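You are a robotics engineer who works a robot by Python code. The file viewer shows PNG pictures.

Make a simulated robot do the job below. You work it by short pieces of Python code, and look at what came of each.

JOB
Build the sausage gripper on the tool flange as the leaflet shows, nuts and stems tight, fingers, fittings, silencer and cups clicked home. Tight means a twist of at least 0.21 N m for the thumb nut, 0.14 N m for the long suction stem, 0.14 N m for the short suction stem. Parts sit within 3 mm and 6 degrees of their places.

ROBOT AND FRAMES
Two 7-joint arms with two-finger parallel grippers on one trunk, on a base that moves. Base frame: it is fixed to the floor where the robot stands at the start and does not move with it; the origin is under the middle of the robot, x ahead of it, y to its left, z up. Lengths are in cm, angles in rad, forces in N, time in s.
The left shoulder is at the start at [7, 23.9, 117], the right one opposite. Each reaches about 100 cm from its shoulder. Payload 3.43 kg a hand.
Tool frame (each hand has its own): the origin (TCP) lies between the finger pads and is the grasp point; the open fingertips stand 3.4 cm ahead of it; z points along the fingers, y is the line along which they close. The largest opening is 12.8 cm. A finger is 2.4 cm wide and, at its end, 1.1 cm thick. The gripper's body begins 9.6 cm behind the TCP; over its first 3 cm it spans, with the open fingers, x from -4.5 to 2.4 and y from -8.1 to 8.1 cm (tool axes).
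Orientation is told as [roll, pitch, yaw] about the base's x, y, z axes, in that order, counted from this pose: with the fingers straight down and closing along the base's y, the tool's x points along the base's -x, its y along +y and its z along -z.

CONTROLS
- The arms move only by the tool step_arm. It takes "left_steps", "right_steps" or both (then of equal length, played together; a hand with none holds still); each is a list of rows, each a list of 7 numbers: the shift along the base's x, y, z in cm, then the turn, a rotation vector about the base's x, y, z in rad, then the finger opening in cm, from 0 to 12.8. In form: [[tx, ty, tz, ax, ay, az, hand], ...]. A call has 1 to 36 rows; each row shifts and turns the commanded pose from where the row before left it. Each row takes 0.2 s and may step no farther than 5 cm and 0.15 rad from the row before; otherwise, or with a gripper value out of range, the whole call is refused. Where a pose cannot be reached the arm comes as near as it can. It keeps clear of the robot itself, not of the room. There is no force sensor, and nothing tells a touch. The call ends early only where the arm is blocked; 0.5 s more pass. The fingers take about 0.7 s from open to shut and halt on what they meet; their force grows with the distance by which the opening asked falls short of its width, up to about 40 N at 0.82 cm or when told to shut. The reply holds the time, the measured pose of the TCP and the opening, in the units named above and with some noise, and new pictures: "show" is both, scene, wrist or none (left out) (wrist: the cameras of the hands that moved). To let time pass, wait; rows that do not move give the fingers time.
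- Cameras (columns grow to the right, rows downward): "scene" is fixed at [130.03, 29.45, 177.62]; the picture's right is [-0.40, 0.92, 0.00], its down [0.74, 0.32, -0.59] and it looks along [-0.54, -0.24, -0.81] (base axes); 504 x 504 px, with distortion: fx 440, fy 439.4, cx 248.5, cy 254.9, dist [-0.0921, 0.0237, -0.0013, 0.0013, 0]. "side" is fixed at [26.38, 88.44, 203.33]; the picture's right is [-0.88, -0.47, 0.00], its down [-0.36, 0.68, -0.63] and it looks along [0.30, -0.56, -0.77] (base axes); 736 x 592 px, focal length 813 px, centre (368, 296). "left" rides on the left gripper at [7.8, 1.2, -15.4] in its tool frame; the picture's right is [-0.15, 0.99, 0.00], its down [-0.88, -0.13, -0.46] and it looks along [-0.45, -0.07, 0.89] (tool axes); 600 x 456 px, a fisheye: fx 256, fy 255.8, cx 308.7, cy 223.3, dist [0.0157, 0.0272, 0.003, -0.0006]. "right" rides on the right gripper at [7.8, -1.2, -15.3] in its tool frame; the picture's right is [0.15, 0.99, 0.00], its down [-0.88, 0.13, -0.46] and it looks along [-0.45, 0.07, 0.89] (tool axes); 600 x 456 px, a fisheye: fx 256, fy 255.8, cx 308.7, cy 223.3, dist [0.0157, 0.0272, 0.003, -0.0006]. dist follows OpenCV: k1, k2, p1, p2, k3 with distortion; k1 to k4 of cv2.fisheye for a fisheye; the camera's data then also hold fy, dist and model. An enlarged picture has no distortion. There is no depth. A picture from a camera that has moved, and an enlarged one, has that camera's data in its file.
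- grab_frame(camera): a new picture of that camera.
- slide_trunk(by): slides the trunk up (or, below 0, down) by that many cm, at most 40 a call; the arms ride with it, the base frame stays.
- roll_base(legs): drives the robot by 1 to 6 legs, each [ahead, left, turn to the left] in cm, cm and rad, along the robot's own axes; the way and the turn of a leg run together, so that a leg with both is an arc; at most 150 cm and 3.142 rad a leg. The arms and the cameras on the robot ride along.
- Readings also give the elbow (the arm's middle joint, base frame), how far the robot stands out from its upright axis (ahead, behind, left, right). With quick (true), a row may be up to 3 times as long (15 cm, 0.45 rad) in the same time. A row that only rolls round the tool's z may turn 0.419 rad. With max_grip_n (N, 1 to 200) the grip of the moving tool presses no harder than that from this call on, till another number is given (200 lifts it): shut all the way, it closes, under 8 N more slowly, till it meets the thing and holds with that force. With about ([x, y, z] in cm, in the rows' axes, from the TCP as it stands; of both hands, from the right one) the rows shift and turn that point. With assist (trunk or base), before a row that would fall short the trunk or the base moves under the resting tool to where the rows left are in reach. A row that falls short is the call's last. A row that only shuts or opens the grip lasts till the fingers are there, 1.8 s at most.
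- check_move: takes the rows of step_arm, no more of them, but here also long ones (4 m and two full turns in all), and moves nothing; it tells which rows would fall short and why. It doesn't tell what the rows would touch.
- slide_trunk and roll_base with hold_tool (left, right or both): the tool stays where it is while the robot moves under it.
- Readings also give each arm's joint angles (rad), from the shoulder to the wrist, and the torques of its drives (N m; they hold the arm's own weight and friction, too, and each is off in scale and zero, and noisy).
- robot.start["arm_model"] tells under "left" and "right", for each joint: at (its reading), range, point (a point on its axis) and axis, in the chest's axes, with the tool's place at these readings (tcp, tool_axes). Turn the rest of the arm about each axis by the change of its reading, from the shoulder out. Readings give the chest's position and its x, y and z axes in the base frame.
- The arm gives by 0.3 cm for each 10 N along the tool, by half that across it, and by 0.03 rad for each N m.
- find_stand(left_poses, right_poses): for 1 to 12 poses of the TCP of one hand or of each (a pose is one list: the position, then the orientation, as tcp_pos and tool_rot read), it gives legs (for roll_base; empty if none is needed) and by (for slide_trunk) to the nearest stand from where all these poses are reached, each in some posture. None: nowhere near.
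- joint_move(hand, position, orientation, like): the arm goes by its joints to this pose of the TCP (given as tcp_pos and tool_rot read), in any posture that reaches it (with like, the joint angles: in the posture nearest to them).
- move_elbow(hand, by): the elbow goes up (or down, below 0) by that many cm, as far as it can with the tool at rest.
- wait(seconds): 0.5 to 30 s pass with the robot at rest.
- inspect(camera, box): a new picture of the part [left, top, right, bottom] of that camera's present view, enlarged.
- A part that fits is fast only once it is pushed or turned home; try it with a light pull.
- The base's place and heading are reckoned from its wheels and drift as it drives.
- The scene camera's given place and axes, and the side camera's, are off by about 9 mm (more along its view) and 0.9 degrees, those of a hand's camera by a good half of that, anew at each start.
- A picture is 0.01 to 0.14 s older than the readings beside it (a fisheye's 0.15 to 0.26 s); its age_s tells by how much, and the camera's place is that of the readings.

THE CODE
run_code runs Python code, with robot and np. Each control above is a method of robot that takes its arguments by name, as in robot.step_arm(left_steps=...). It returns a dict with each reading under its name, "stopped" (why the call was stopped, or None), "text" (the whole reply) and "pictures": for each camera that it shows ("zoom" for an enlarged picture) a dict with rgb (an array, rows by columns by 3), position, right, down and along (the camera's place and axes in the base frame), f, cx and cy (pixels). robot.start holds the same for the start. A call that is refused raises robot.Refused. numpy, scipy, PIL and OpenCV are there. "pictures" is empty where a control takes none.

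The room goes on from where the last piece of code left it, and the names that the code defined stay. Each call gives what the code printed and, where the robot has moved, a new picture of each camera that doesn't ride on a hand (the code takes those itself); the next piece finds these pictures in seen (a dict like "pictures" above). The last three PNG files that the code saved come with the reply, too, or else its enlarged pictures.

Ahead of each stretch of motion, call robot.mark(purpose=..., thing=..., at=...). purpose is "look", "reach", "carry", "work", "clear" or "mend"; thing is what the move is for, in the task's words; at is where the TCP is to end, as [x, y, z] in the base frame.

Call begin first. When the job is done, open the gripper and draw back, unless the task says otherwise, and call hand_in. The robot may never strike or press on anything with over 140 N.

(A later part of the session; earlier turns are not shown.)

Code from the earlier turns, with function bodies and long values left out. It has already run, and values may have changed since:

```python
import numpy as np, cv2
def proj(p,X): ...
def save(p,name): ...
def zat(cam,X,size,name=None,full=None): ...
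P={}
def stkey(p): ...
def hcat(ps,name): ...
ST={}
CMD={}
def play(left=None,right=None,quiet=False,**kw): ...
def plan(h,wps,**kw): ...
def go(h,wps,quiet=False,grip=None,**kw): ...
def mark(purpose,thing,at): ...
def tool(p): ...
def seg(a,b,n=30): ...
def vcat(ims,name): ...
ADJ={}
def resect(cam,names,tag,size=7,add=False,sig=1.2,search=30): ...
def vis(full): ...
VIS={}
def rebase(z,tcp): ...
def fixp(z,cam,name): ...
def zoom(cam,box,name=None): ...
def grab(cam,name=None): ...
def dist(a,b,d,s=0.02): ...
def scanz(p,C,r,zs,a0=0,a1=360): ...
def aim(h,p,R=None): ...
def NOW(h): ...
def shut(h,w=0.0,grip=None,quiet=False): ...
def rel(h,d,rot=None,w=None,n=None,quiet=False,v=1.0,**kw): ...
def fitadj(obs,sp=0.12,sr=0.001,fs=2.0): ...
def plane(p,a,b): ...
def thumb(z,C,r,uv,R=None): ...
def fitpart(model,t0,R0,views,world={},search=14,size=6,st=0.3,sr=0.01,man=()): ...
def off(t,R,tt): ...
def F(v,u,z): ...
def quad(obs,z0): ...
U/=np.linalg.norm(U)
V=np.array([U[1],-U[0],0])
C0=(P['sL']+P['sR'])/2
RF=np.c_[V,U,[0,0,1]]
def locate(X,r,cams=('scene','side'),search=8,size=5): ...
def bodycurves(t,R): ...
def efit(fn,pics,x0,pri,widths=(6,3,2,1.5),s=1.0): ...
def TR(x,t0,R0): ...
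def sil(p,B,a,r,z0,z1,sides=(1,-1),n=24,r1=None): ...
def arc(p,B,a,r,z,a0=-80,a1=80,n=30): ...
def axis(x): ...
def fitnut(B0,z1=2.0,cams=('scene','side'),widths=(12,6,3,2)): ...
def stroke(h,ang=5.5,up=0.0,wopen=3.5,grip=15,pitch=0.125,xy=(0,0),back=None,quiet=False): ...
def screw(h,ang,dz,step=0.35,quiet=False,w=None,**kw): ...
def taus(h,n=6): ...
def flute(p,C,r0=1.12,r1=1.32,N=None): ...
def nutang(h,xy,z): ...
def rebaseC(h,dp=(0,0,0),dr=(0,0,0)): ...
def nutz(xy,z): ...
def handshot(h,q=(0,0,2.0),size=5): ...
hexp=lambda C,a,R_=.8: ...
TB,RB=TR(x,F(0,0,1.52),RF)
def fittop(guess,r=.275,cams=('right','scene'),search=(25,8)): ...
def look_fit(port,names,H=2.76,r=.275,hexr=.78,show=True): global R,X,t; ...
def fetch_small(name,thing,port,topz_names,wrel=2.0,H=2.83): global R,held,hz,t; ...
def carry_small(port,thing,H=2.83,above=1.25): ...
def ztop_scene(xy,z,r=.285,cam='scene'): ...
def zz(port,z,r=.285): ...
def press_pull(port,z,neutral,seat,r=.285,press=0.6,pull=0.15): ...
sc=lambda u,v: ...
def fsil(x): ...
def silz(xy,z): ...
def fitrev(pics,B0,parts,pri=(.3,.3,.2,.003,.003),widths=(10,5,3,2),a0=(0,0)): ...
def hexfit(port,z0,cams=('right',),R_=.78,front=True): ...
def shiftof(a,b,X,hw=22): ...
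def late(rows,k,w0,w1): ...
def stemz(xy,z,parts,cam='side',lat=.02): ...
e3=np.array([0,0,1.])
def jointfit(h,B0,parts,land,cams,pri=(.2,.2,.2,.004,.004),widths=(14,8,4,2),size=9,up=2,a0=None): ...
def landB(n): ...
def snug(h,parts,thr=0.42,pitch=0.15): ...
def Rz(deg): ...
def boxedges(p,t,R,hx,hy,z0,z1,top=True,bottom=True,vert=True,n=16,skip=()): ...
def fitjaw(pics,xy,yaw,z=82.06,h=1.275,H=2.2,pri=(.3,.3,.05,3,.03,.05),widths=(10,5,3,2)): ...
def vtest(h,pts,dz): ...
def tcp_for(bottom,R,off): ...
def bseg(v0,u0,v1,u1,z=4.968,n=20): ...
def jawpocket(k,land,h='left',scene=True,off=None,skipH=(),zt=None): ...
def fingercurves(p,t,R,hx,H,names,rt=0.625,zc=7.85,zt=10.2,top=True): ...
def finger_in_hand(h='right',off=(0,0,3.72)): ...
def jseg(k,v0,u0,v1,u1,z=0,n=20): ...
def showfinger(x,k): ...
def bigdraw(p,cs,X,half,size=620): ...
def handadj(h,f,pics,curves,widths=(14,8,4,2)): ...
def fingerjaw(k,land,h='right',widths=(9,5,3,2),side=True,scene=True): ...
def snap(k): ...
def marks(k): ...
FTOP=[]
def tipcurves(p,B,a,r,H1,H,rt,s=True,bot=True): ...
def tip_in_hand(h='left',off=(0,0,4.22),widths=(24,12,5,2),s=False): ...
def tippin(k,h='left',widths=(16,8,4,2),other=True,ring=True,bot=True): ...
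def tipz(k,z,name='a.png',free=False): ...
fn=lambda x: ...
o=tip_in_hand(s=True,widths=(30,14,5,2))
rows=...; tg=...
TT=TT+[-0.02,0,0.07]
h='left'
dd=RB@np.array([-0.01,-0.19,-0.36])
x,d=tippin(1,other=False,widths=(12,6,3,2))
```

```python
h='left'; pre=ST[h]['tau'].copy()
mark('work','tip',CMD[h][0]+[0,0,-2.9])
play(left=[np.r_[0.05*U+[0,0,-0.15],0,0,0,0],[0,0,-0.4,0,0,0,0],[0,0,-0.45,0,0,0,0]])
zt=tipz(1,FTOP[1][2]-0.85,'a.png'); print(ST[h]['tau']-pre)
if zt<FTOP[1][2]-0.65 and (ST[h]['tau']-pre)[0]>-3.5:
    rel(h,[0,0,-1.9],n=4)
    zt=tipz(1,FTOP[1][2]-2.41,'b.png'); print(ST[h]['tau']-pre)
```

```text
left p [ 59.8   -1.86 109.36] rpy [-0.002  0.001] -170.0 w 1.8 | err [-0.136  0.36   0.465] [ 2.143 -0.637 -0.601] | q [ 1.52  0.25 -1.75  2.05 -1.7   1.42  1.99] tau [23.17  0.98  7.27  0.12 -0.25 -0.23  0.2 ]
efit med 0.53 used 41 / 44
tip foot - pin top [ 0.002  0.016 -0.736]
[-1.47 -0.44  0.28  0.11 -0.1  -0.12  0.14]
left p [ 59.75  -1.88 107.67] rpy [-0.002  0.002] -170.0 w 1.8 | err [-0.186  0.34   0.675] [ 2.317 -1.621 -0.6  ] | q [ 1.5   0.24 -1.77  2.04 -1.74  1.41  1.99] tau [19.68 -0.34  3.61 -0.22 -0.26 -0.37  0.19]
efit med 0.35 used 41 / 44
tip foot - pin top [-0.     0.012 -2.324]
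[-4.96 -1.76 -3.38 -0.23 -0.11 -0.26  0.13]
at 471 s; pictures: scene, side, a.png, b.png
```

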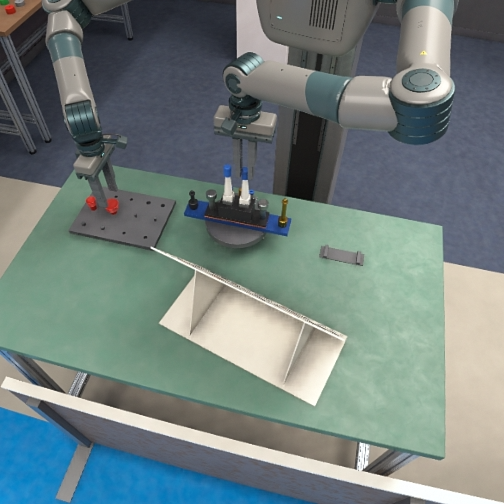

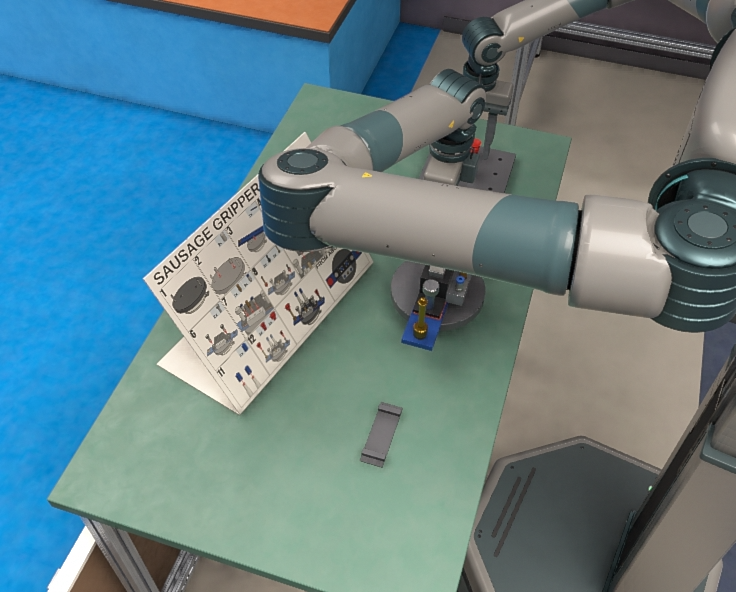

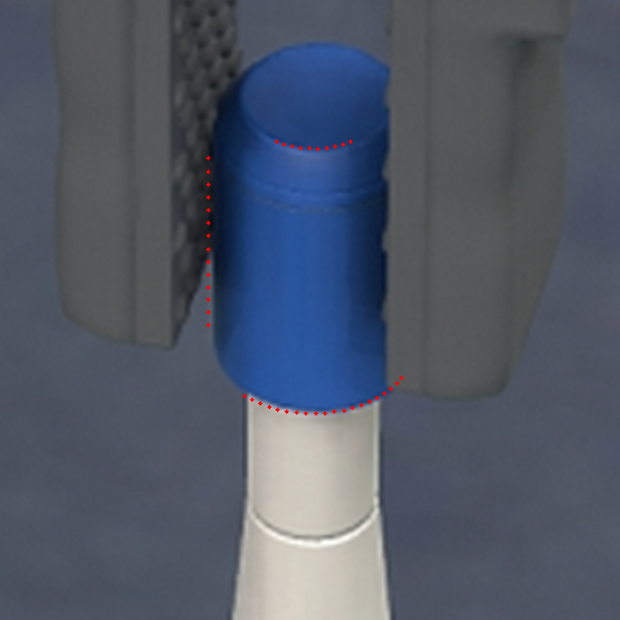

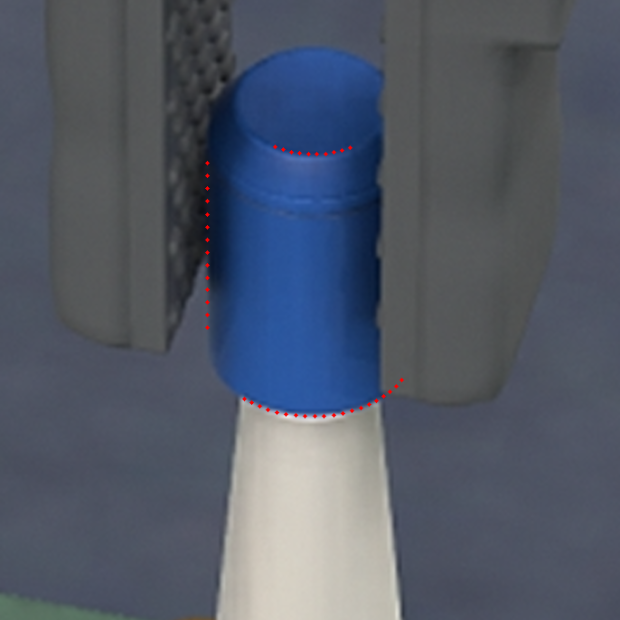

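```python
h='left'
p0=CMD[h][0]+[0,0,0.35]; g=np.array([62.0,39.0,106.0])
CMD0=CMD[h]; rebaseC(h,(0,0,0.35))
rows=plan(h,[(p0+[0,0,4.0],None,2.7),(p0+[0,6,4.3],None,2.7),(g,None,2.7)],v=3.6,blend=2.0)
CMD[h]=CMD0
rows=np.vstack([[[0,0,0.35,0,0,0,0],[0,0,0,0,0,0,0],[0,0,0,0,0,0,2.7],[0,0,0,0,0,0,2.7]],rows]); rows[2:,6]=2.7; rows[len(rows)-7:,6]=6.0
cs=np.cumsum(rows[:,:3],0)+CMD[h][0]
print(np.round(np.c_[cs,rows[:,6]],1)); t_=robot.check_move(left_steps=np.array(rows).tolist())['text']; print(t_)
if 'every row' in t_:
    mark('clear','tip',g); r=play(left=rows)
    for k in (0,1):
        X=FTOP[k][:3]+[0,0,-2.38]; pp=[zat('side',X+[0,0,1.5],4),zat('scene',X+[0,0,1.5],4)]
        fn=lambda x:[tipcurves(p,x[:3],e3,.95,2.4,2.93,.68,bot=not(k==0 and p['cam']=='side')) for p in pp]
        xx=efit(fn,pp,X,[.1,.1,.2],(10,6,3,2)); print(k,RB.T@(xx-FTOP[k][:3]))
    X=TB+[0,0,12]; hcat([zat('side',X,16),zat('scene',X,16)],'a.png')
    fr=grab('right'); X=np.r_[P['cupL'][:2],85.3]
    hcat([zat('right',X,8,None,fr),zat('side',X,6),zat('scene',X,6)],'b.png')
```

```text
[[ 59.9  -2.2 107.3   0. ]
 [ 59.9  -2.2 107.3   0. ]
 [ 59.9  -2.2 107.3   2.7]
 [ 59.9  -2.2 107.3   2.7]
 [ 59.9  -2.2 109.    2.7]
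 [ 59.9  -1.1 111.3   2.7]
 [ 59.9   2.2 111.6   2.7]
 [ 60.    5.5 111.4   2.7]
 [ 60.2   8.8 110.8   2.7]
 [ 60.4  12.1 110.3   2.7]
 [ 60.6  15.5 109.8   2.7]
 [ 60.8  18.8 109.2   2.7]
 [ 61.   22.1 108.7   6. ]
 [ 61.2  25.4 108.2   6. ]
 [ 61.4  28.7 107.6   6. ]
 [ 61.6  32.  107.1   6. ]
 [ 61.8  35.4 106.6   6. ]
 [ 61.9  37.8 106.2   6. ]
 [ 62.   39.  106.    6. ]]
every row is in reach
left p [ 61.95  39.37 106.32] rpy [ 0.004 -0.004] -170.05 w 6.03 | err [-0.05  0.37  0.32] [-4.633  3.245 -1.594] | q [ 1.57  1.22 -1.88  2.12 -1.74  1.3   1.09] tau [15.5   1.31  7.36 -0.34 -0.28 -0.19  0.21]
efit med 0.26 used 120 / 124
0 [ 0.024 -0.033 -2.384]
efit med 0.2 used 143 / 148
1 [-0.048  0.013 -2.361]
at 477 s; pictures: scene, side, a.png, b.png
```

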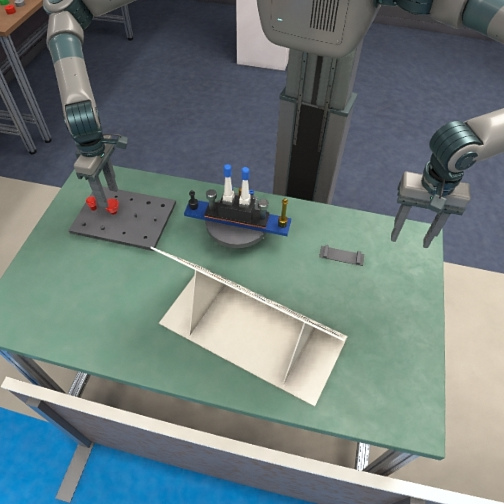

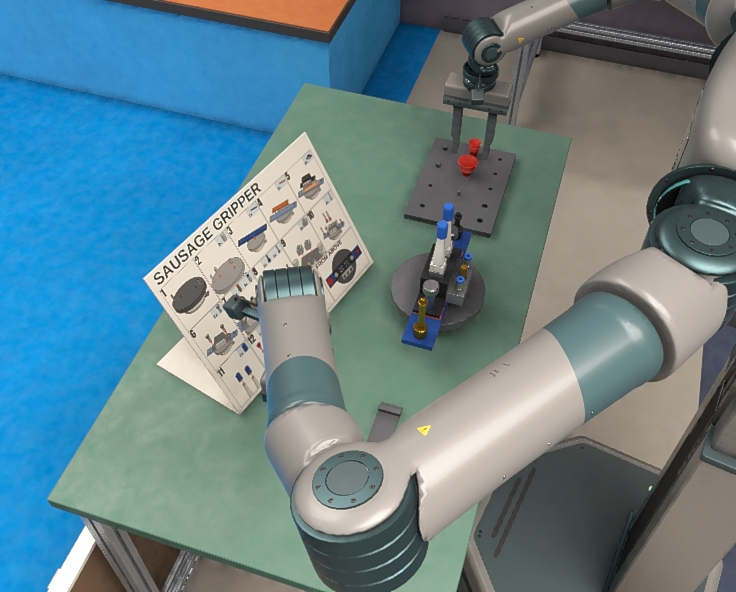

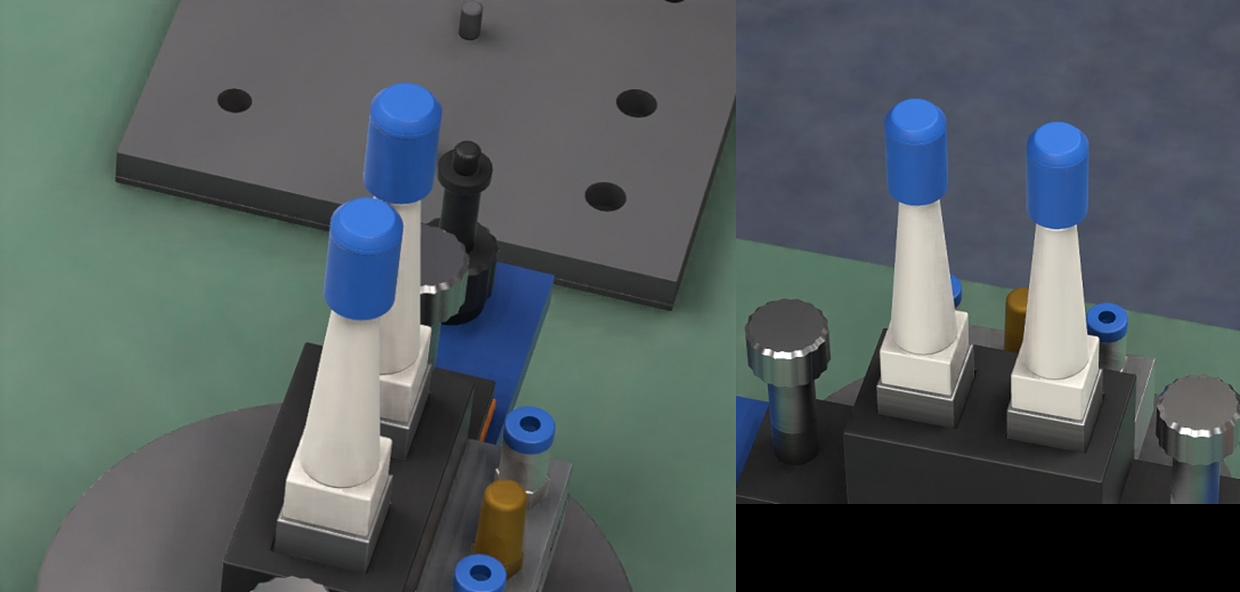

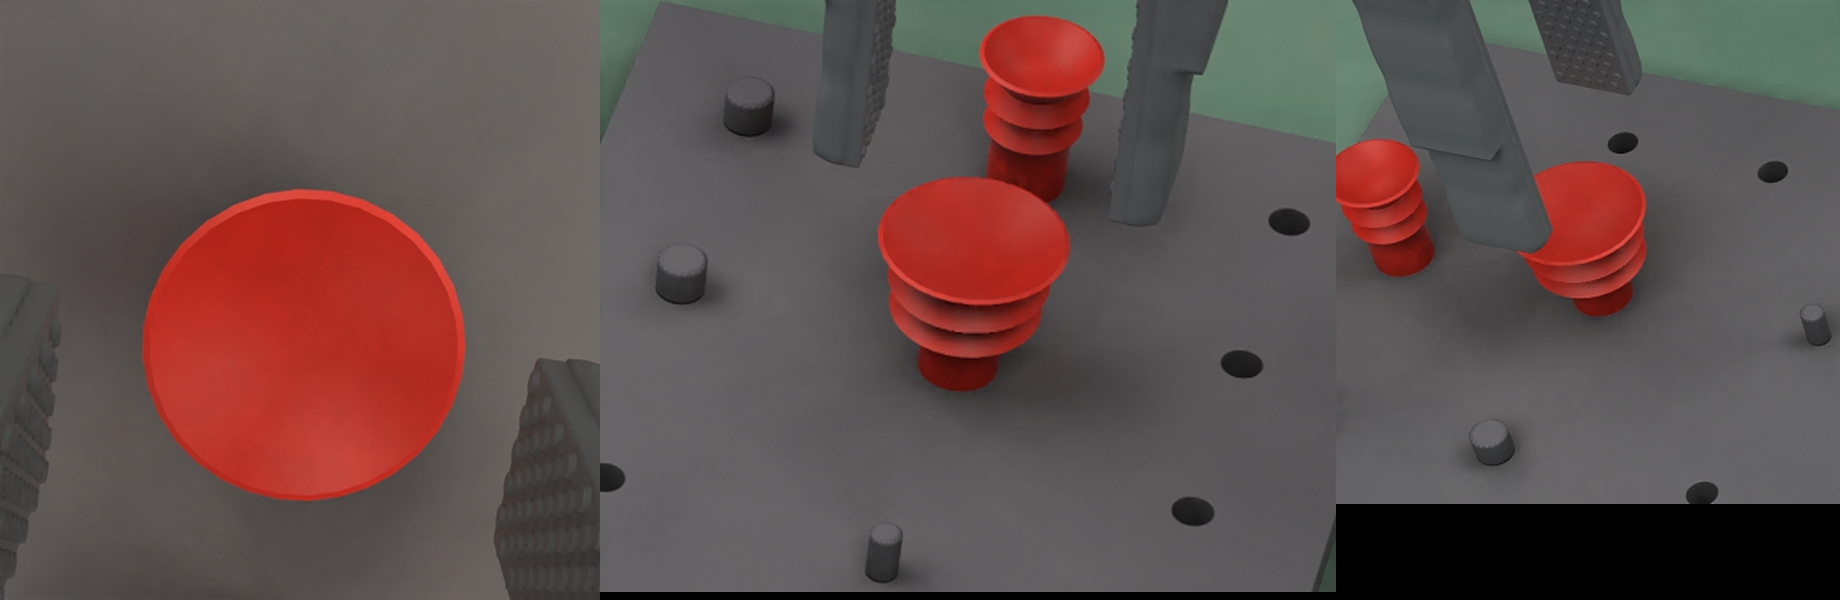

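```python
def cupcurves(p,B,a,R_,H,rn,rim=(0,360),neck=(-75,75),sil_=(0.15,0.55)):
    cs=[]
    if rim: cs+=[arc(p,B,a,R_,H,rim[0],rim[1],48)]
    if neck: cs+=[arc(p,B,a,rn,0.0,neck[0],neck[1],20)]
    if sil_: cs+=sil(p,B,a,rn,sil_[0],sil_[1],n=6)
    return cs
fr=grab('right'); X=np.r_[P['cupL'][:2],85.3]
pp=[zat('right',X+[0,0,1.7],6,None,fr),zat('side',X,5),zat('scene',X,5)]
def fn(x):
    pp[0]['adj']=np.r_[x[6:9],0,0,0]
    return [cupcurves(pp[0],x[:3],e3,x[3],x[4],x[5],neck=None,sil_=None),cupcurves(pp[1],x[:3],e3,x[3],x[4],x[5],rim=(70,290)),cupcurves(pp[2],x[:3],e3,x[3],x[4],x[5],rim=(80,190),sil_=None)]
XC=efit(fn,pp,np.r_[P['cupL'][:2],83.4,2.09,3.6,.88,0,0,0],[.2,.2,.15,.05,.2,.05,.12,.12,.12],(14,8,4,2)); print('large',XC)
ims=[bigdraw(p,c,X+[0,0,1.7*(p['cam']=='right')],3,460) for p,c in zip(pp,fn(XC))]
fr['adj']=pp[0]['adj'].copy(); ADJ['right']=(stkey(fr),fr['adj']); vis(fr)
X=np.r_[P['cupS'][:2],85.3]; pq=[zat('side',X,5),zat('scene',X,5)]
fn2=lambda x:[cupcurves(pq[0],x[:3],e3,x[3],x[4],x[5],rim=(70,290),neck=(-75,-10),sil_=(0.4,0.9)),cupcurves(pq[1],x[:3],e3,x[3],x[4],x[5],rim=(70,290))]
XS=efit(fn2,pq,np.r_[P['cupS'][:2],83.4,1.37,3.6,.88],[.2,.2,.15,.05,.2,.05],(14,8,4,2)); print('small',XS)
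hcat(ims,'a.png'); ims=[bigdraw(p,c,X,3,460) for p,c in zip(pq,fn2(XS))]
NIP={}
for nm,zc in (('Y',8.45),('K',4.95)):
    X=P[nm]+[0,0,zc]; ps_=[zat('side',X,4),zat('scene',X,4)]
    fn3=lambda x:[[arc(p,x[:3],e3,x[3],-x[4],-70,70,20),arc(p,x[:3],e3,x[3],0,70,125,10),arc(p,x[:3],e3,x[3],0,235,290,10),arc(p,x[:3],e3,x[5],0,-60,60,10),arc(p,x[:3],e3,.26,x[6],150,210,8)] for p in ps_]
    x=efit(fn3,ps_,np.r_[X,.8,.3,.38,.8],[.05,.05,.15,.03,.08,.04,.15],(8,5,3,2)); NIP[nm]=x; print(nm,x,RF.T@(x[:3]-P[nm]))
    ims+=[bigdraw(p,c,X,1.6,230*2)[::1] for p,c in zip(ps_,fn3(x))]
hcat(ims[:2],'b.png'); hcat(ims[2:],'t.png')
```

```text
efit med 0.23 used 194 / 196
large [ 69.254 -39.492  83.428   2.09    3.592   0.892  -0.033   0.016  -0.035]
 vision tcp [ 69.079 -39.649  92.578] rpy [-3.352 -1.849] -79.74 | -cmd [-0.119 -0.148 -0.322] [-2.41   2.974  3.812] | -read [-0.031 -0.009  0.038] | -cam [-0.031 -0.009  0.038]
efit med 0.35 used 159 / 160
small [ 70.396 -45.926  83.423   1.393   3.575   0.889]
efit med 0.45 used 116 / 116
Y [57.772  8.297 97.798  0.8    0.363  0.364  0.872] [0.001 0.002 8.481]
efit med 0.24 used 116 / 116
K [ 62.002 -16.344  94.293   0.802   0.362   0.37    0.842] [0.004 0.008 4.981]
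at 477 s; pictures: a.png, b.png, t.png
```

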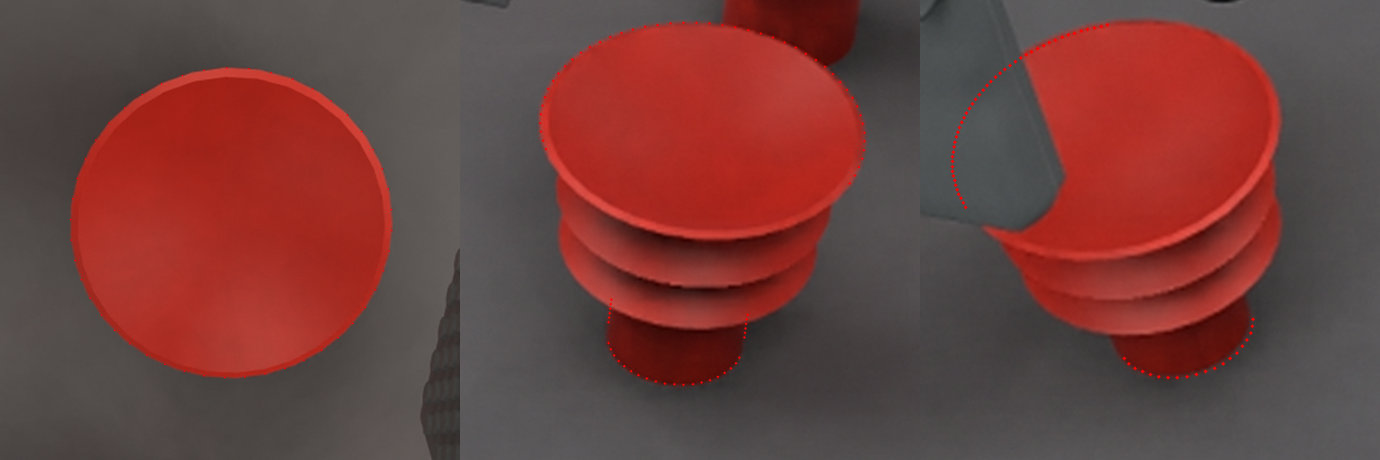

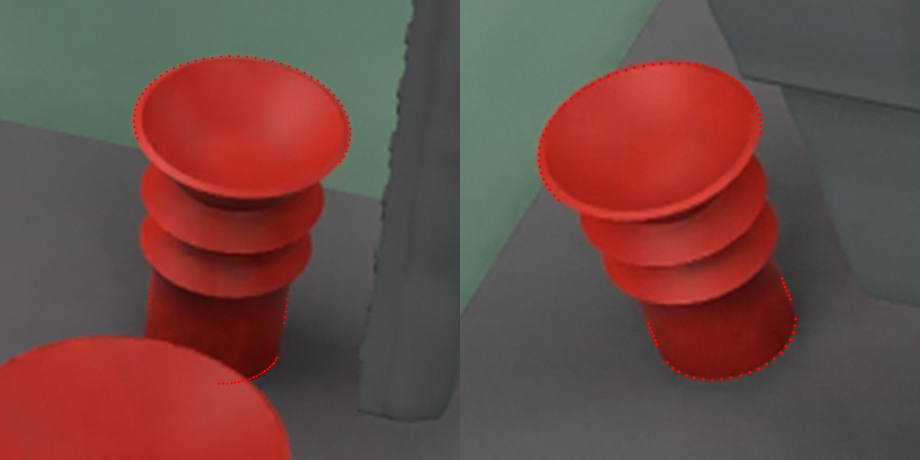

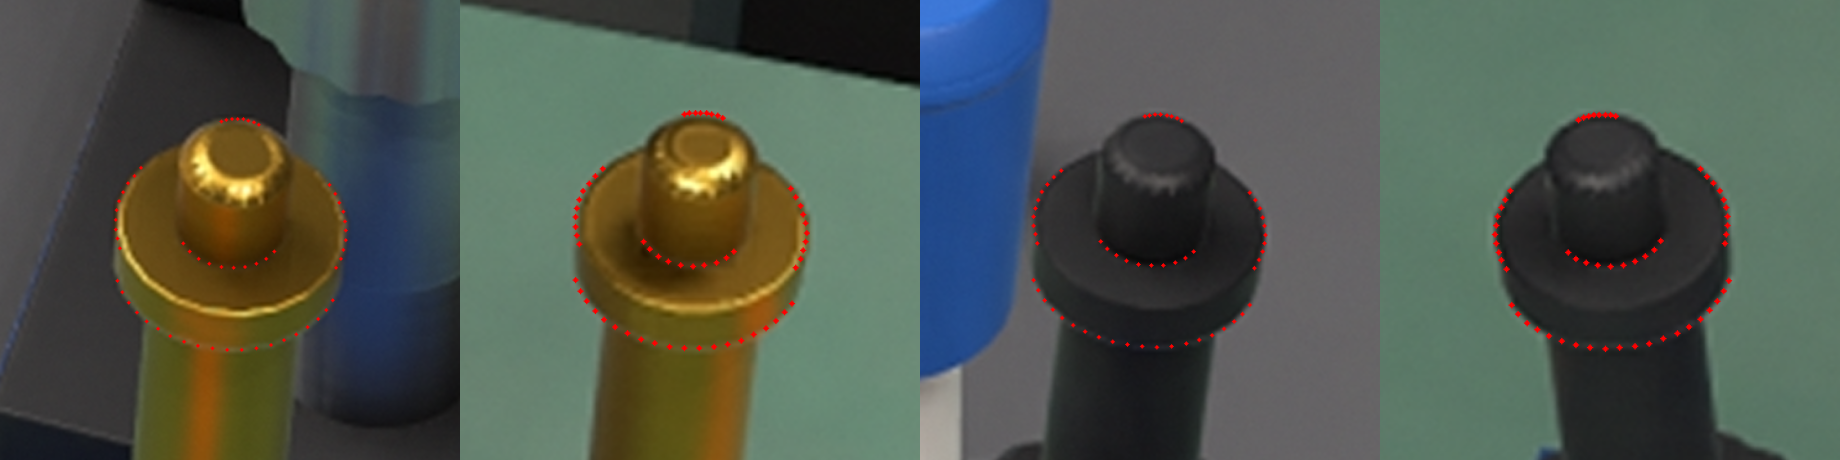

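```python
h='right'; tv,Rv=VIS[h]
d=np.r_[XC[:2],89.45]-tv; tg=CMD[h][0]+d*[0.7,0.5,1]
mark('reach','large cup',tg)
r=go(h,[(tg,None,5.4)],v=1.6)
def cup_in_hand(Rr,off,h='right',rim=((-55,55),(125,235)),widths=(20,10,4,2)):
    f=grab(h); t,R=tool(f); c=t+R@np.array(off); ph=zat(h,c,6,None,f)
    fn=lambda x:[[arc(ph,x[:3],e3,Rr,0,a,b,24) for a,b in rim]]
    x=efit(fn,[ph],c,[.3,.3,.08],widths); o=R.T@(x[:3]-t); print(x,'rim centre in tool',o)
    hcat([bigdraw(ph,fn(x)[0],c,2.9,560),bigdraw(zat('side',c-[0,0,1.5],6),[],c-[0,0,1.5],3.8,560),bigdraw(zat('scene',c-[0,0,1.5],6),[],c-[0,0,1.5],3.8,560)],'b.png'); return o
o=cup_in_hand(2.09,(0,0,2.43))
```

```text
right p [ 69.27 -39.49  89.53] rpy [-0.005 -0.001] -79.64 w 5.36 | err [-0.05  -0.068 -0.242] [-1.869  4.744  5.599] | q [ 1.02  1.   -1.54  1.68 -1.93  1.19 -1.  ] tau [18.82  5.2  10.4   0.69 -0.02  0.19  0.21]
efit med 0.34 used 32 / 48
[ 69.327 -39.373  87.023] rim centre in tool [0.11  0.086 2.507]
at 478 s; pictures: scene, side, b.png
```

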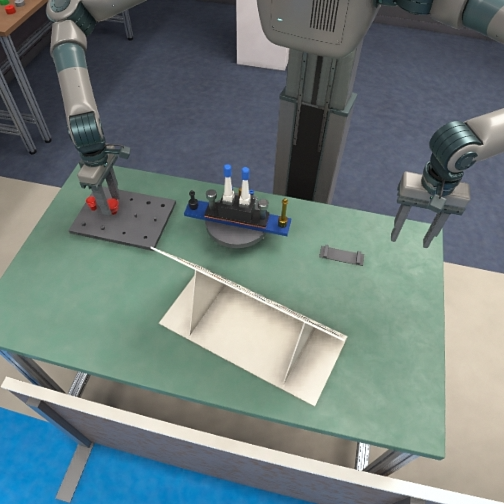

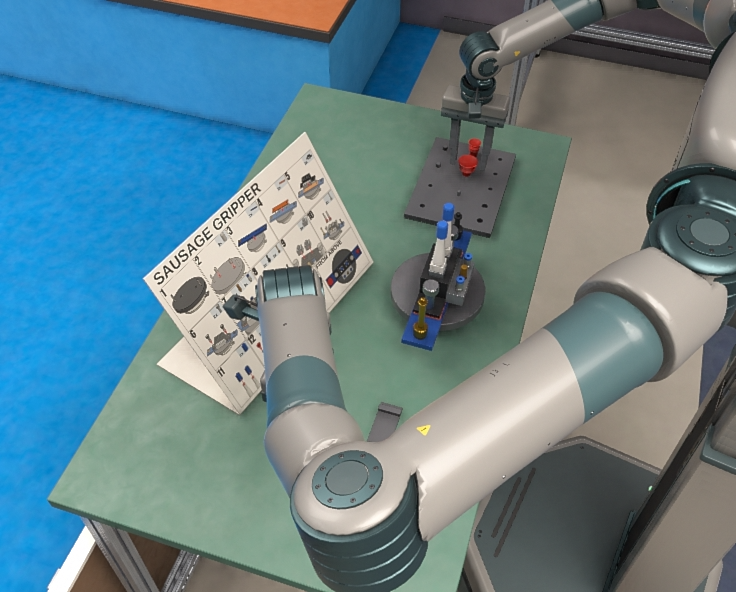

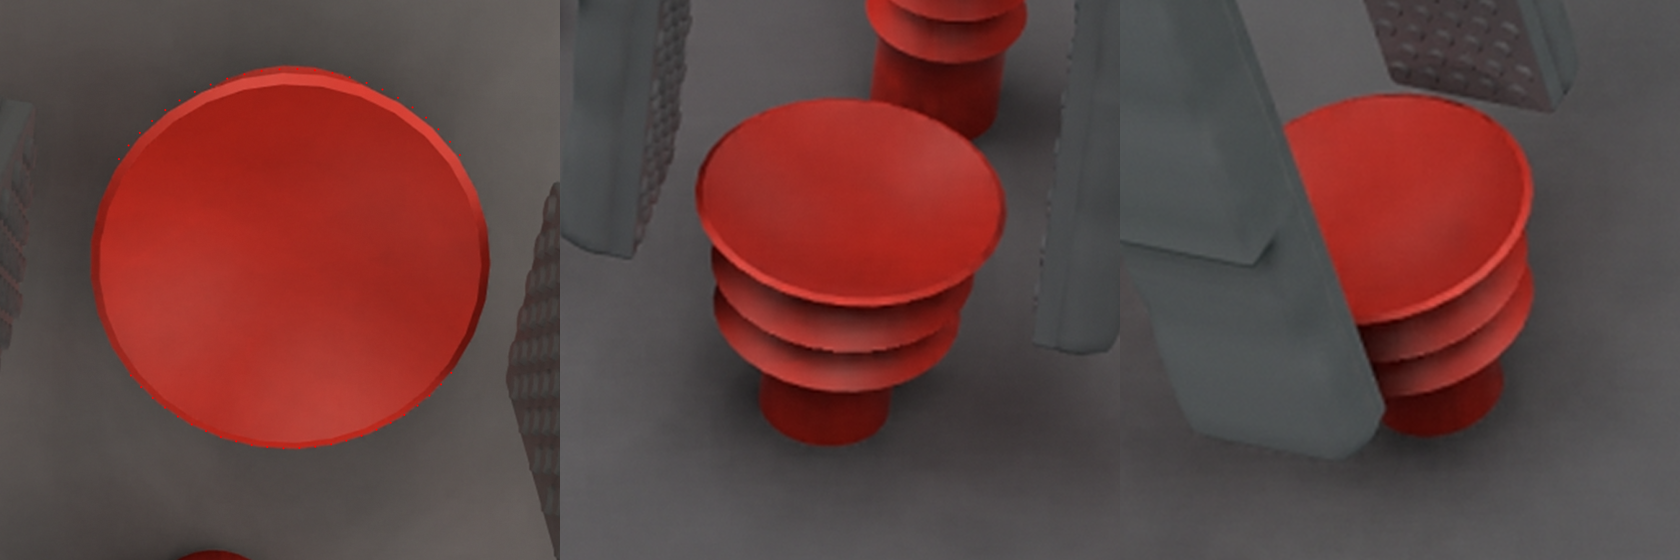

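```python
h='right'
dy=CMD[h][1]@np.array([0.0,0.06,0])
mark('reach','large cup',CMD[h][0]+dy)
r=play(right=[np.r_[dy,0,0,0,5.4],np.r_[0,0,0,0,0,0,0]],max_grip_n=22)
o=cup_in_hand(2.09,(0.06,0,2.5),rim=((-55,-25),(25,55),(125,235)))
def cuppose(B0,Rr,rimS=(125,235),scene=True,widths=(12,6,3,2),name='a.png',a0=(0,0),sceneneck=(20,70),scenerim=(120,190),pri=(.2,.2,.15,.03,.03)):
    X=B0+[0,0,1.8]; pp=[zat('side',X,5),zat('scene',X,5)]
    def fn(x):
        a=axis(x); B=x[:3]
        def side(p,a0,a1,r,z,n):   # arcs counted towards the picture's right
            c1=arc(p,B,a,r,z,a0,a1,n); c2=arc(p,B,a,r,z,-a0,-a1,n)
            return c1 if proj(p,c1)[:,0].mean()>proj(p,c2)[:,0].mean() else c2
        out=[[arc(pp[0],B,a,Rr,3.59,rimS[0],rimS[1],36),arc(pp[0],B,a,.89,0,-75,75,24)]+sil(pp[0],B,a,.89,.1,.3,n=4)]
        out.append([side(pp[1],scenerim[0],scenerim[1],Rr,3.59,20),side(pp[1],sceneneck[0],sceneneck[1],.89,0,12)])
        return out
    x=efit(fn,pp,np.r_[B0,a0],pri,widths); hcat([bigdraw(p,c,X,3,560) for p,c in zip(pp,fn(x))],name); print('cup foot',x[:3],'tilt (v,u)',RF.T[:2,:2]@x[3:5]); return x
x=cuppose(XC[:3],2.09,sceneneck=(0,75),scenerim=(80,180))
```

```text
right p [ 69.32 -39.52  89.54] rpy [0. 0.] -79.64 w 4.05 | err [-0.059 -0.108 -0.232] [0.    0.    5.602] | q [ 1.02  1.   -1.53  1.68 -1.93  1.18 -1.  ] tau [19.87  5.36 10.88  1.06  0.13  0.31  0.06]
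efit med 0.19 used 72 / 72
[ 69.298 -39.47   87.047] rim centre in tool [ 0.055 -0.013  2.493]
efit med 0.23 used 100 / 100
cup foot [ 69.271 -39.491  83.453] tilt (v,u) [-0.014 -0.006]
at 479 s; pictures: scene, side, b.png, a.png
```

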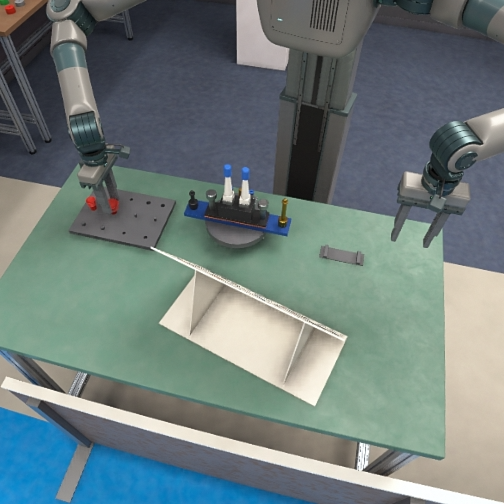

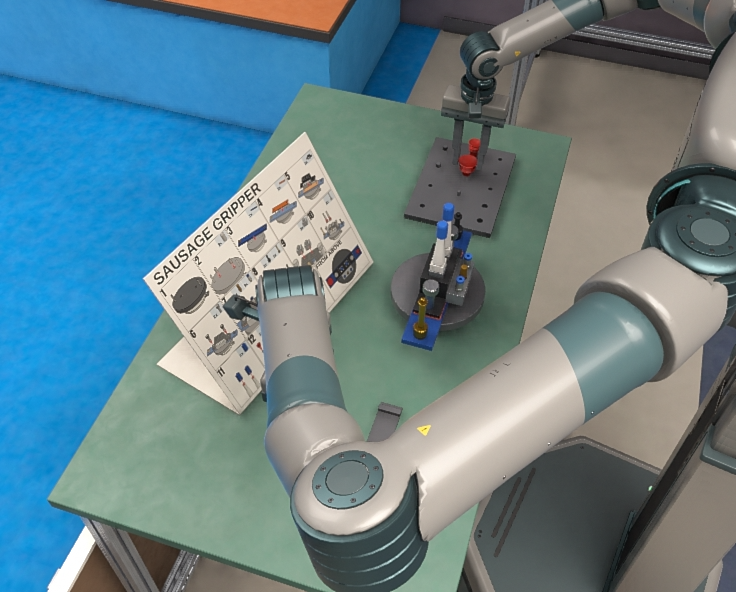

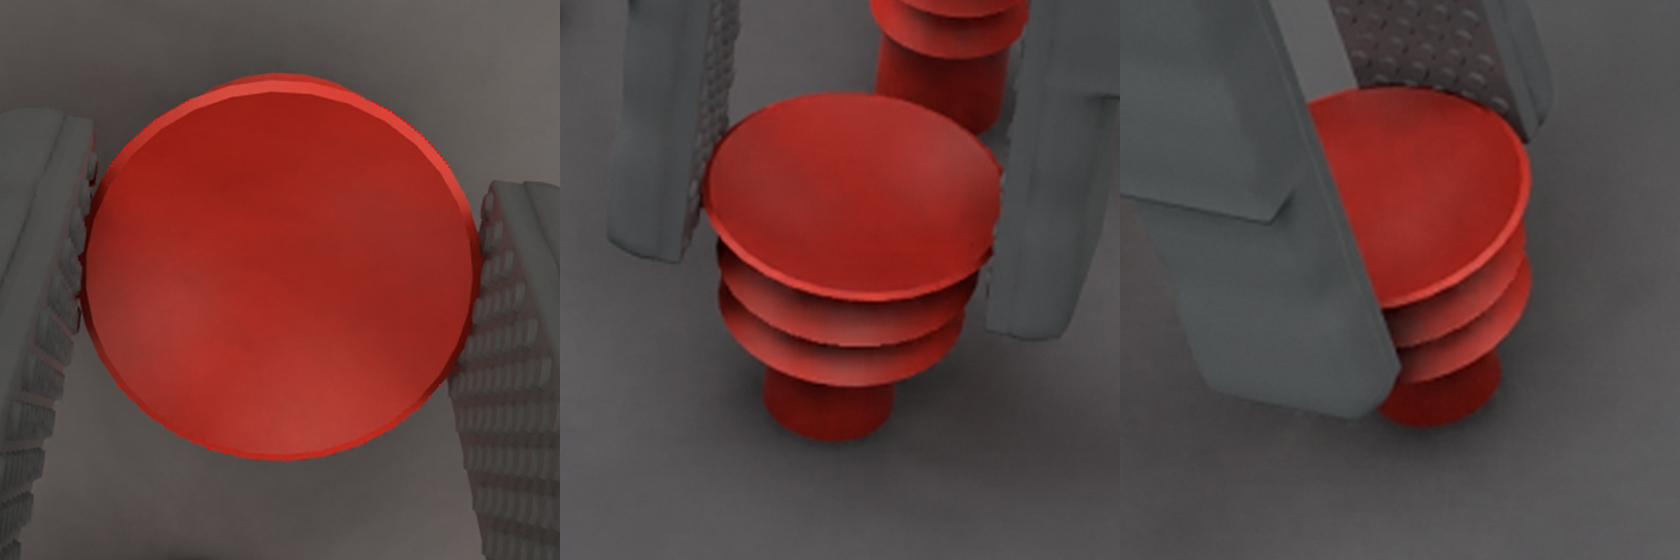

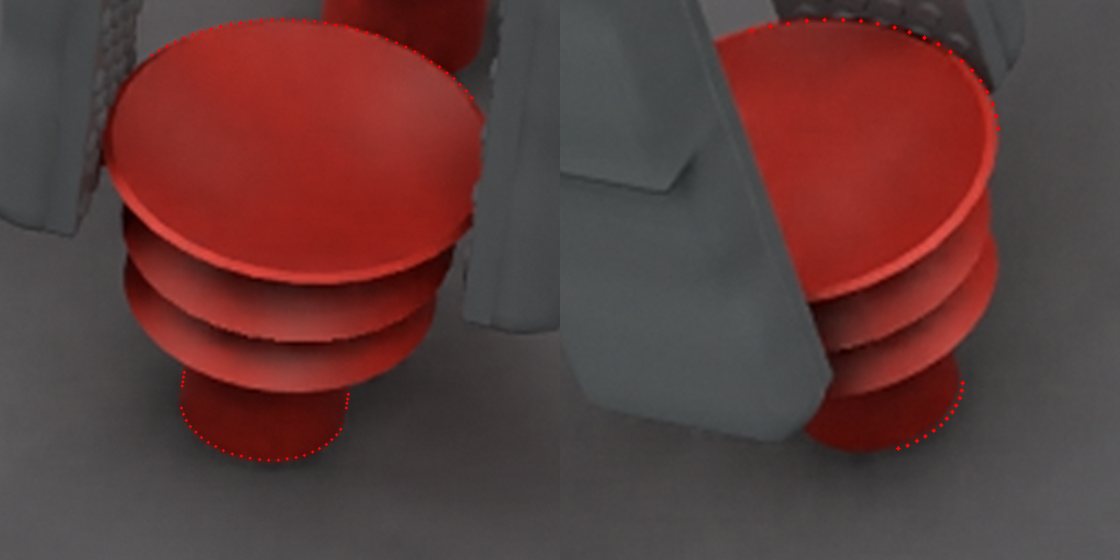

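```python
h='right'; p0=CMD[h][0].copy(); e=np.array([0.08,-0.05,-0.25])
CT=np.array([0.06,0.03,6.09])
tg=tcp_for(NIP['Y'][:3]+[0,0,0.83+0.45],CMD[h][1],CT)-e; hz=tg[2]+1.3
rows=plan(h,[(p0+[0,0,2.0],None,None),(p0+[0,0,4.0],None,None),(np.r_[F(7.8,-12,0)[:2],hz-2],None,None),(np.r_[F(7.3,5,0)[:2],hz],None,None),(np.r_[(tg+0.8*V-0.8*U)[:2],hz-0.1],None,None),(tg,None,None)],v=3.0,blend=2.5)
cs=np.cumsum(rows[:,:3],0)+p0+e; dv=(cs-C0)@V; du=(cs-C0)@U
cl=np.min([np.hypot(np.maximum(abs(dv)-3.9,0),np.maximum(abs(du-s)-2.1,0))-.95 for s in (-2.2,2.2)],0)
print(np.round(np.c_[cs,dv,du,cl,rows[:,6]],1)); print(robot.check_move(right_steps=np.array(rows).tolist())['text'])
```

```text
[[ 69.5 -39.5  91.    3.2 -36.5  31.3   0. ]
 [ 69.5 -39.1  93.3   3.3 -36.2  30.9   0. ]
 [ 69.5 -36.5  94.8   3.8 -33.6  28.4   0. ]
 [ 69.5 -33.9  96.    4.3 -31.   25.8   0. ]
 [ 69.6 -31.3  97.1   4.8 -28.4  23.2   0. ]
 [ 69.6 -28.6  98.3   5.2 -25.8  20.6   0. ]
 [ 69.6 -26.   99.5   5.7 -23.3  18.1   0. ]
 [ 69.7 -23.3 100.6   6.2 -20.7  15.6   0. ]
 [ 69.7 -20.7 101.8   6.7 -18.1  13.1   0. ]
 [ 69.7 -18.1 102.9   7.2 -15.5  10.7   0. ]
 [ 69.7 -15.4 104.    7.7 -12.9   8.4   0. ]
 [ 69.4 -12.7 104.7   7.8 -10.1   6.    0. ]
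 [ 68.8  -9.9 105.    7.7  -7.2   3.9   0. ]
 [ 68.2  -7.1 105.4   7.6  -4.4   2.8   0. ]
 [ 67.6  -4.3 105.7   7.6  -1.5   2.7   0. ]
 [ 67.1  -1.5 106.    7.5   1.3   2.6   0. ]
 [ 66.3   1.2 106.3   7.2   4.1   2.3   0. ]
 [ 64.6   3.3 106.4   5.9   6.5   2.    0. ]
 [ 62.3   5.  106.4   3.9   8.5   3.3   0. ]
 [ 59.6   6.9 106.3   1.6  10.8   5.6   0. ]
 [ 58.3   7.9 105.8   0.5  12.1   6.8   0. ]
 [ 57.8   8.2 105.2   0.   12.5   7.3   0. ]]
every row is in reach
at 479 s; pictures: scene, side
```

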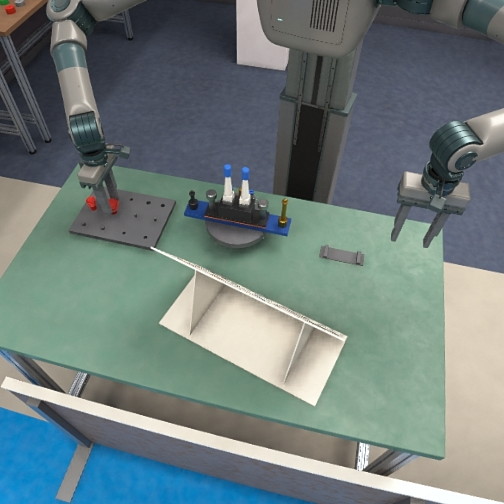

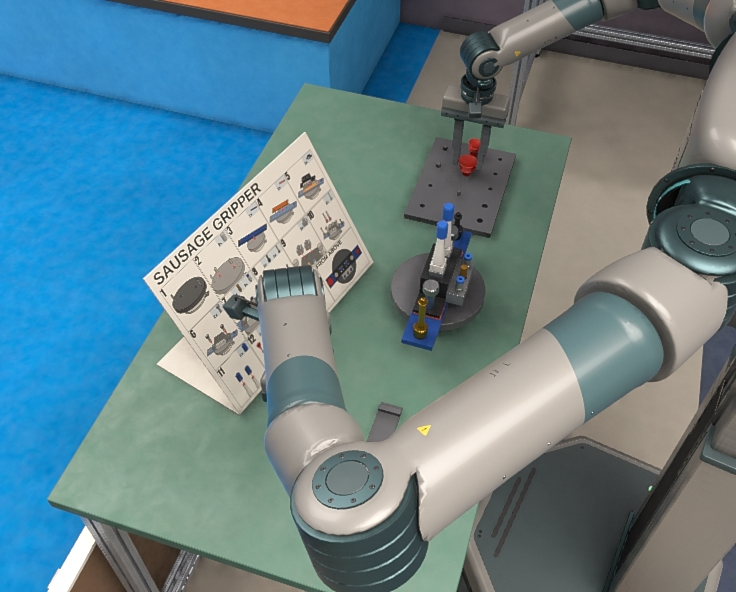

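```python
h='right'
rows2=np.vstack([rows[0]*0.35,rows[0]*0.65,rows[1:]])
mark('carry','large cup',tg); r=play(right=rows2)
t,R=ST[h]['p'],ST[h]['R']
x=cuppose(t+R@CT,2.09,sceneneck=(0,75),scenerim=(80,180),widths=(20,10,4,2))
print('foot - collar top',RF.T@(x[:3]-NIP['Y'][:3]))
fr=grab(h); save(zat(h,x[:3]+[0,0,1],8,None,fr)['rgb'],'b.png')
```

```text
right p [ 57.44   8.3  105.11] rpy [-0.002 -0.002] -79.64 w 4.05 | err [-0.232  0.017 -0.308] [-2.323  1.614  5.6  ] | q [ 1.21  0.1  -1.52  1.95 -1.91  1.71  0.06] tau [23.1  -3.62 10.78  1.98  0.16  0.22  0.12]
efit med 0.25 used 96 / 100
cup foot [57.45   8.402 99.062] tilt (v,u) [-0.008 -0.02 ]
foot - collar top [-0.299  0.159  1.264]
at 485 s; pictures: scene, side, a.png, b.png
```

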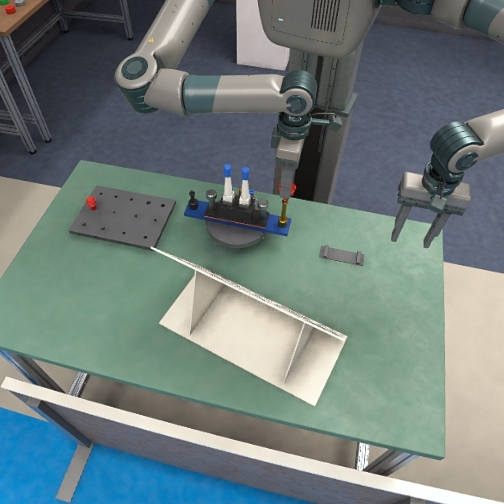

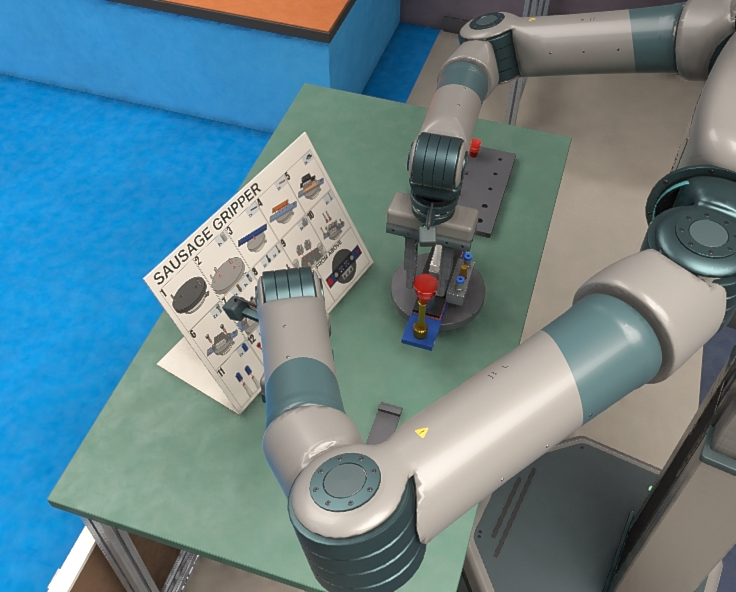

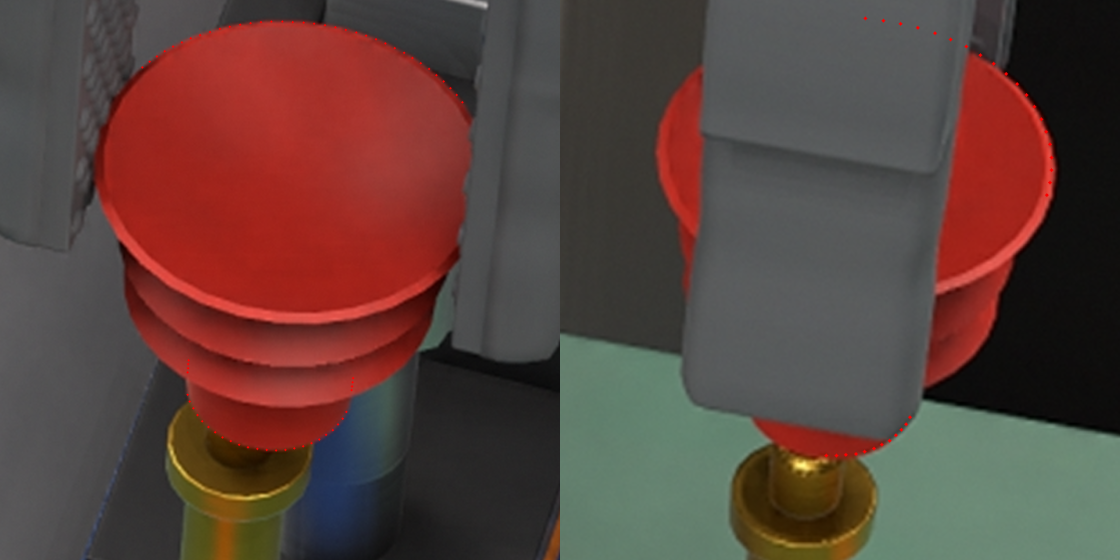

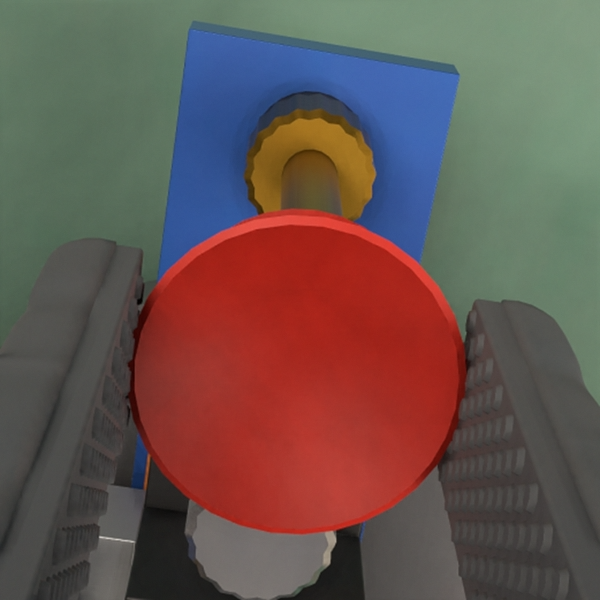

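```python
def cupfit(B0,Rr,nm,a0=(0,0),S=None,widths=(12,6,3,2),pri=(.2,.2,.15,.02,.02),name='a.png'):
    X=B0+[0,0,1.6]; pp=[zat('side',X,5),zat('scene',X,5)]
    def fn(x):
        a=axis(x); B=x[:3]; out=[]
        for p in pp:
            sg=1 if proj(p,arc(p,B,a,1,0,80,90,2))[:,0].mean()>proj(p,B)[0,0] else -1
            out.append([arc(p,B,a,r,z,sg*u0,sg*u1,max(6,int(abs(u1-u0)/5))) for r,z,u0,u1 in S[p['cam']]])
        return out
    x=efit(fn,pp,np.r_[B0,a0],pri,widths); N=NIP[nm][:3]
    hcat([bigdraw(p,c+[arc(p,N,e3,.8,-.36,-70,70,14)],X-[0,0,.3],3,640) for p,c in zip(pp,fn(x))],name)
    d=RF.T@(x[:3]-N); print('foot - collar top (v,u,z)',d,'tilt (v,u)',RF.T[:2,:2]@x[3:5]); return x,d
SL={'side':[(2.09,3.59,125,240),(.89,0,-80,80)],'scene':[(2.09,3.59,70,130),(2.09,3.59,-125,-70),(.89,0,-60,55)]}
x,d=cupfit(x[:3],2.09,'Y',x[3:5],SL,widths=(6,3,2),name='b.png')
h='right'; dd=RF@np.array([-0.85*d[0],-0.6*d[1],0.95-d[2]])
mark('carry','large cup',CMD[h][0]+dd)
rel(h,dd,n=1)
x,d=cupfit(NIP['Y'][:3]+[0,0,0.95],2.09,'Y',x[3:5],SL,widths=(16,8,4,2))
```

```text
efit med 0.37 used 99 / 101
foot - collar top (v,u,z) [-0.292  0.133  1.239] tilt (v,u) [-0.009 -0.01 ]
right p [ 57.87   8.26 104.88] rpy [-0.002 -0.002] -79.64 w 4.05 | err [-0.061  0.012 -0.249] [-2.323  1.614  5.6  ] | q [ 1.2   0.11 -1.53  1.94 -1.91  1.7   0.05] tau [22.75 -3.06 10.78  1.27 -0.09  0.22  0.12]
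efit med 0.31 used 101 / 101
foot - collar top (v,u,z) [ 0.017 -0.044  1.005] tilt (v,u) [-0.011 -0.008]
at 486 s; pictures: scene, side, b.png, a.png
```

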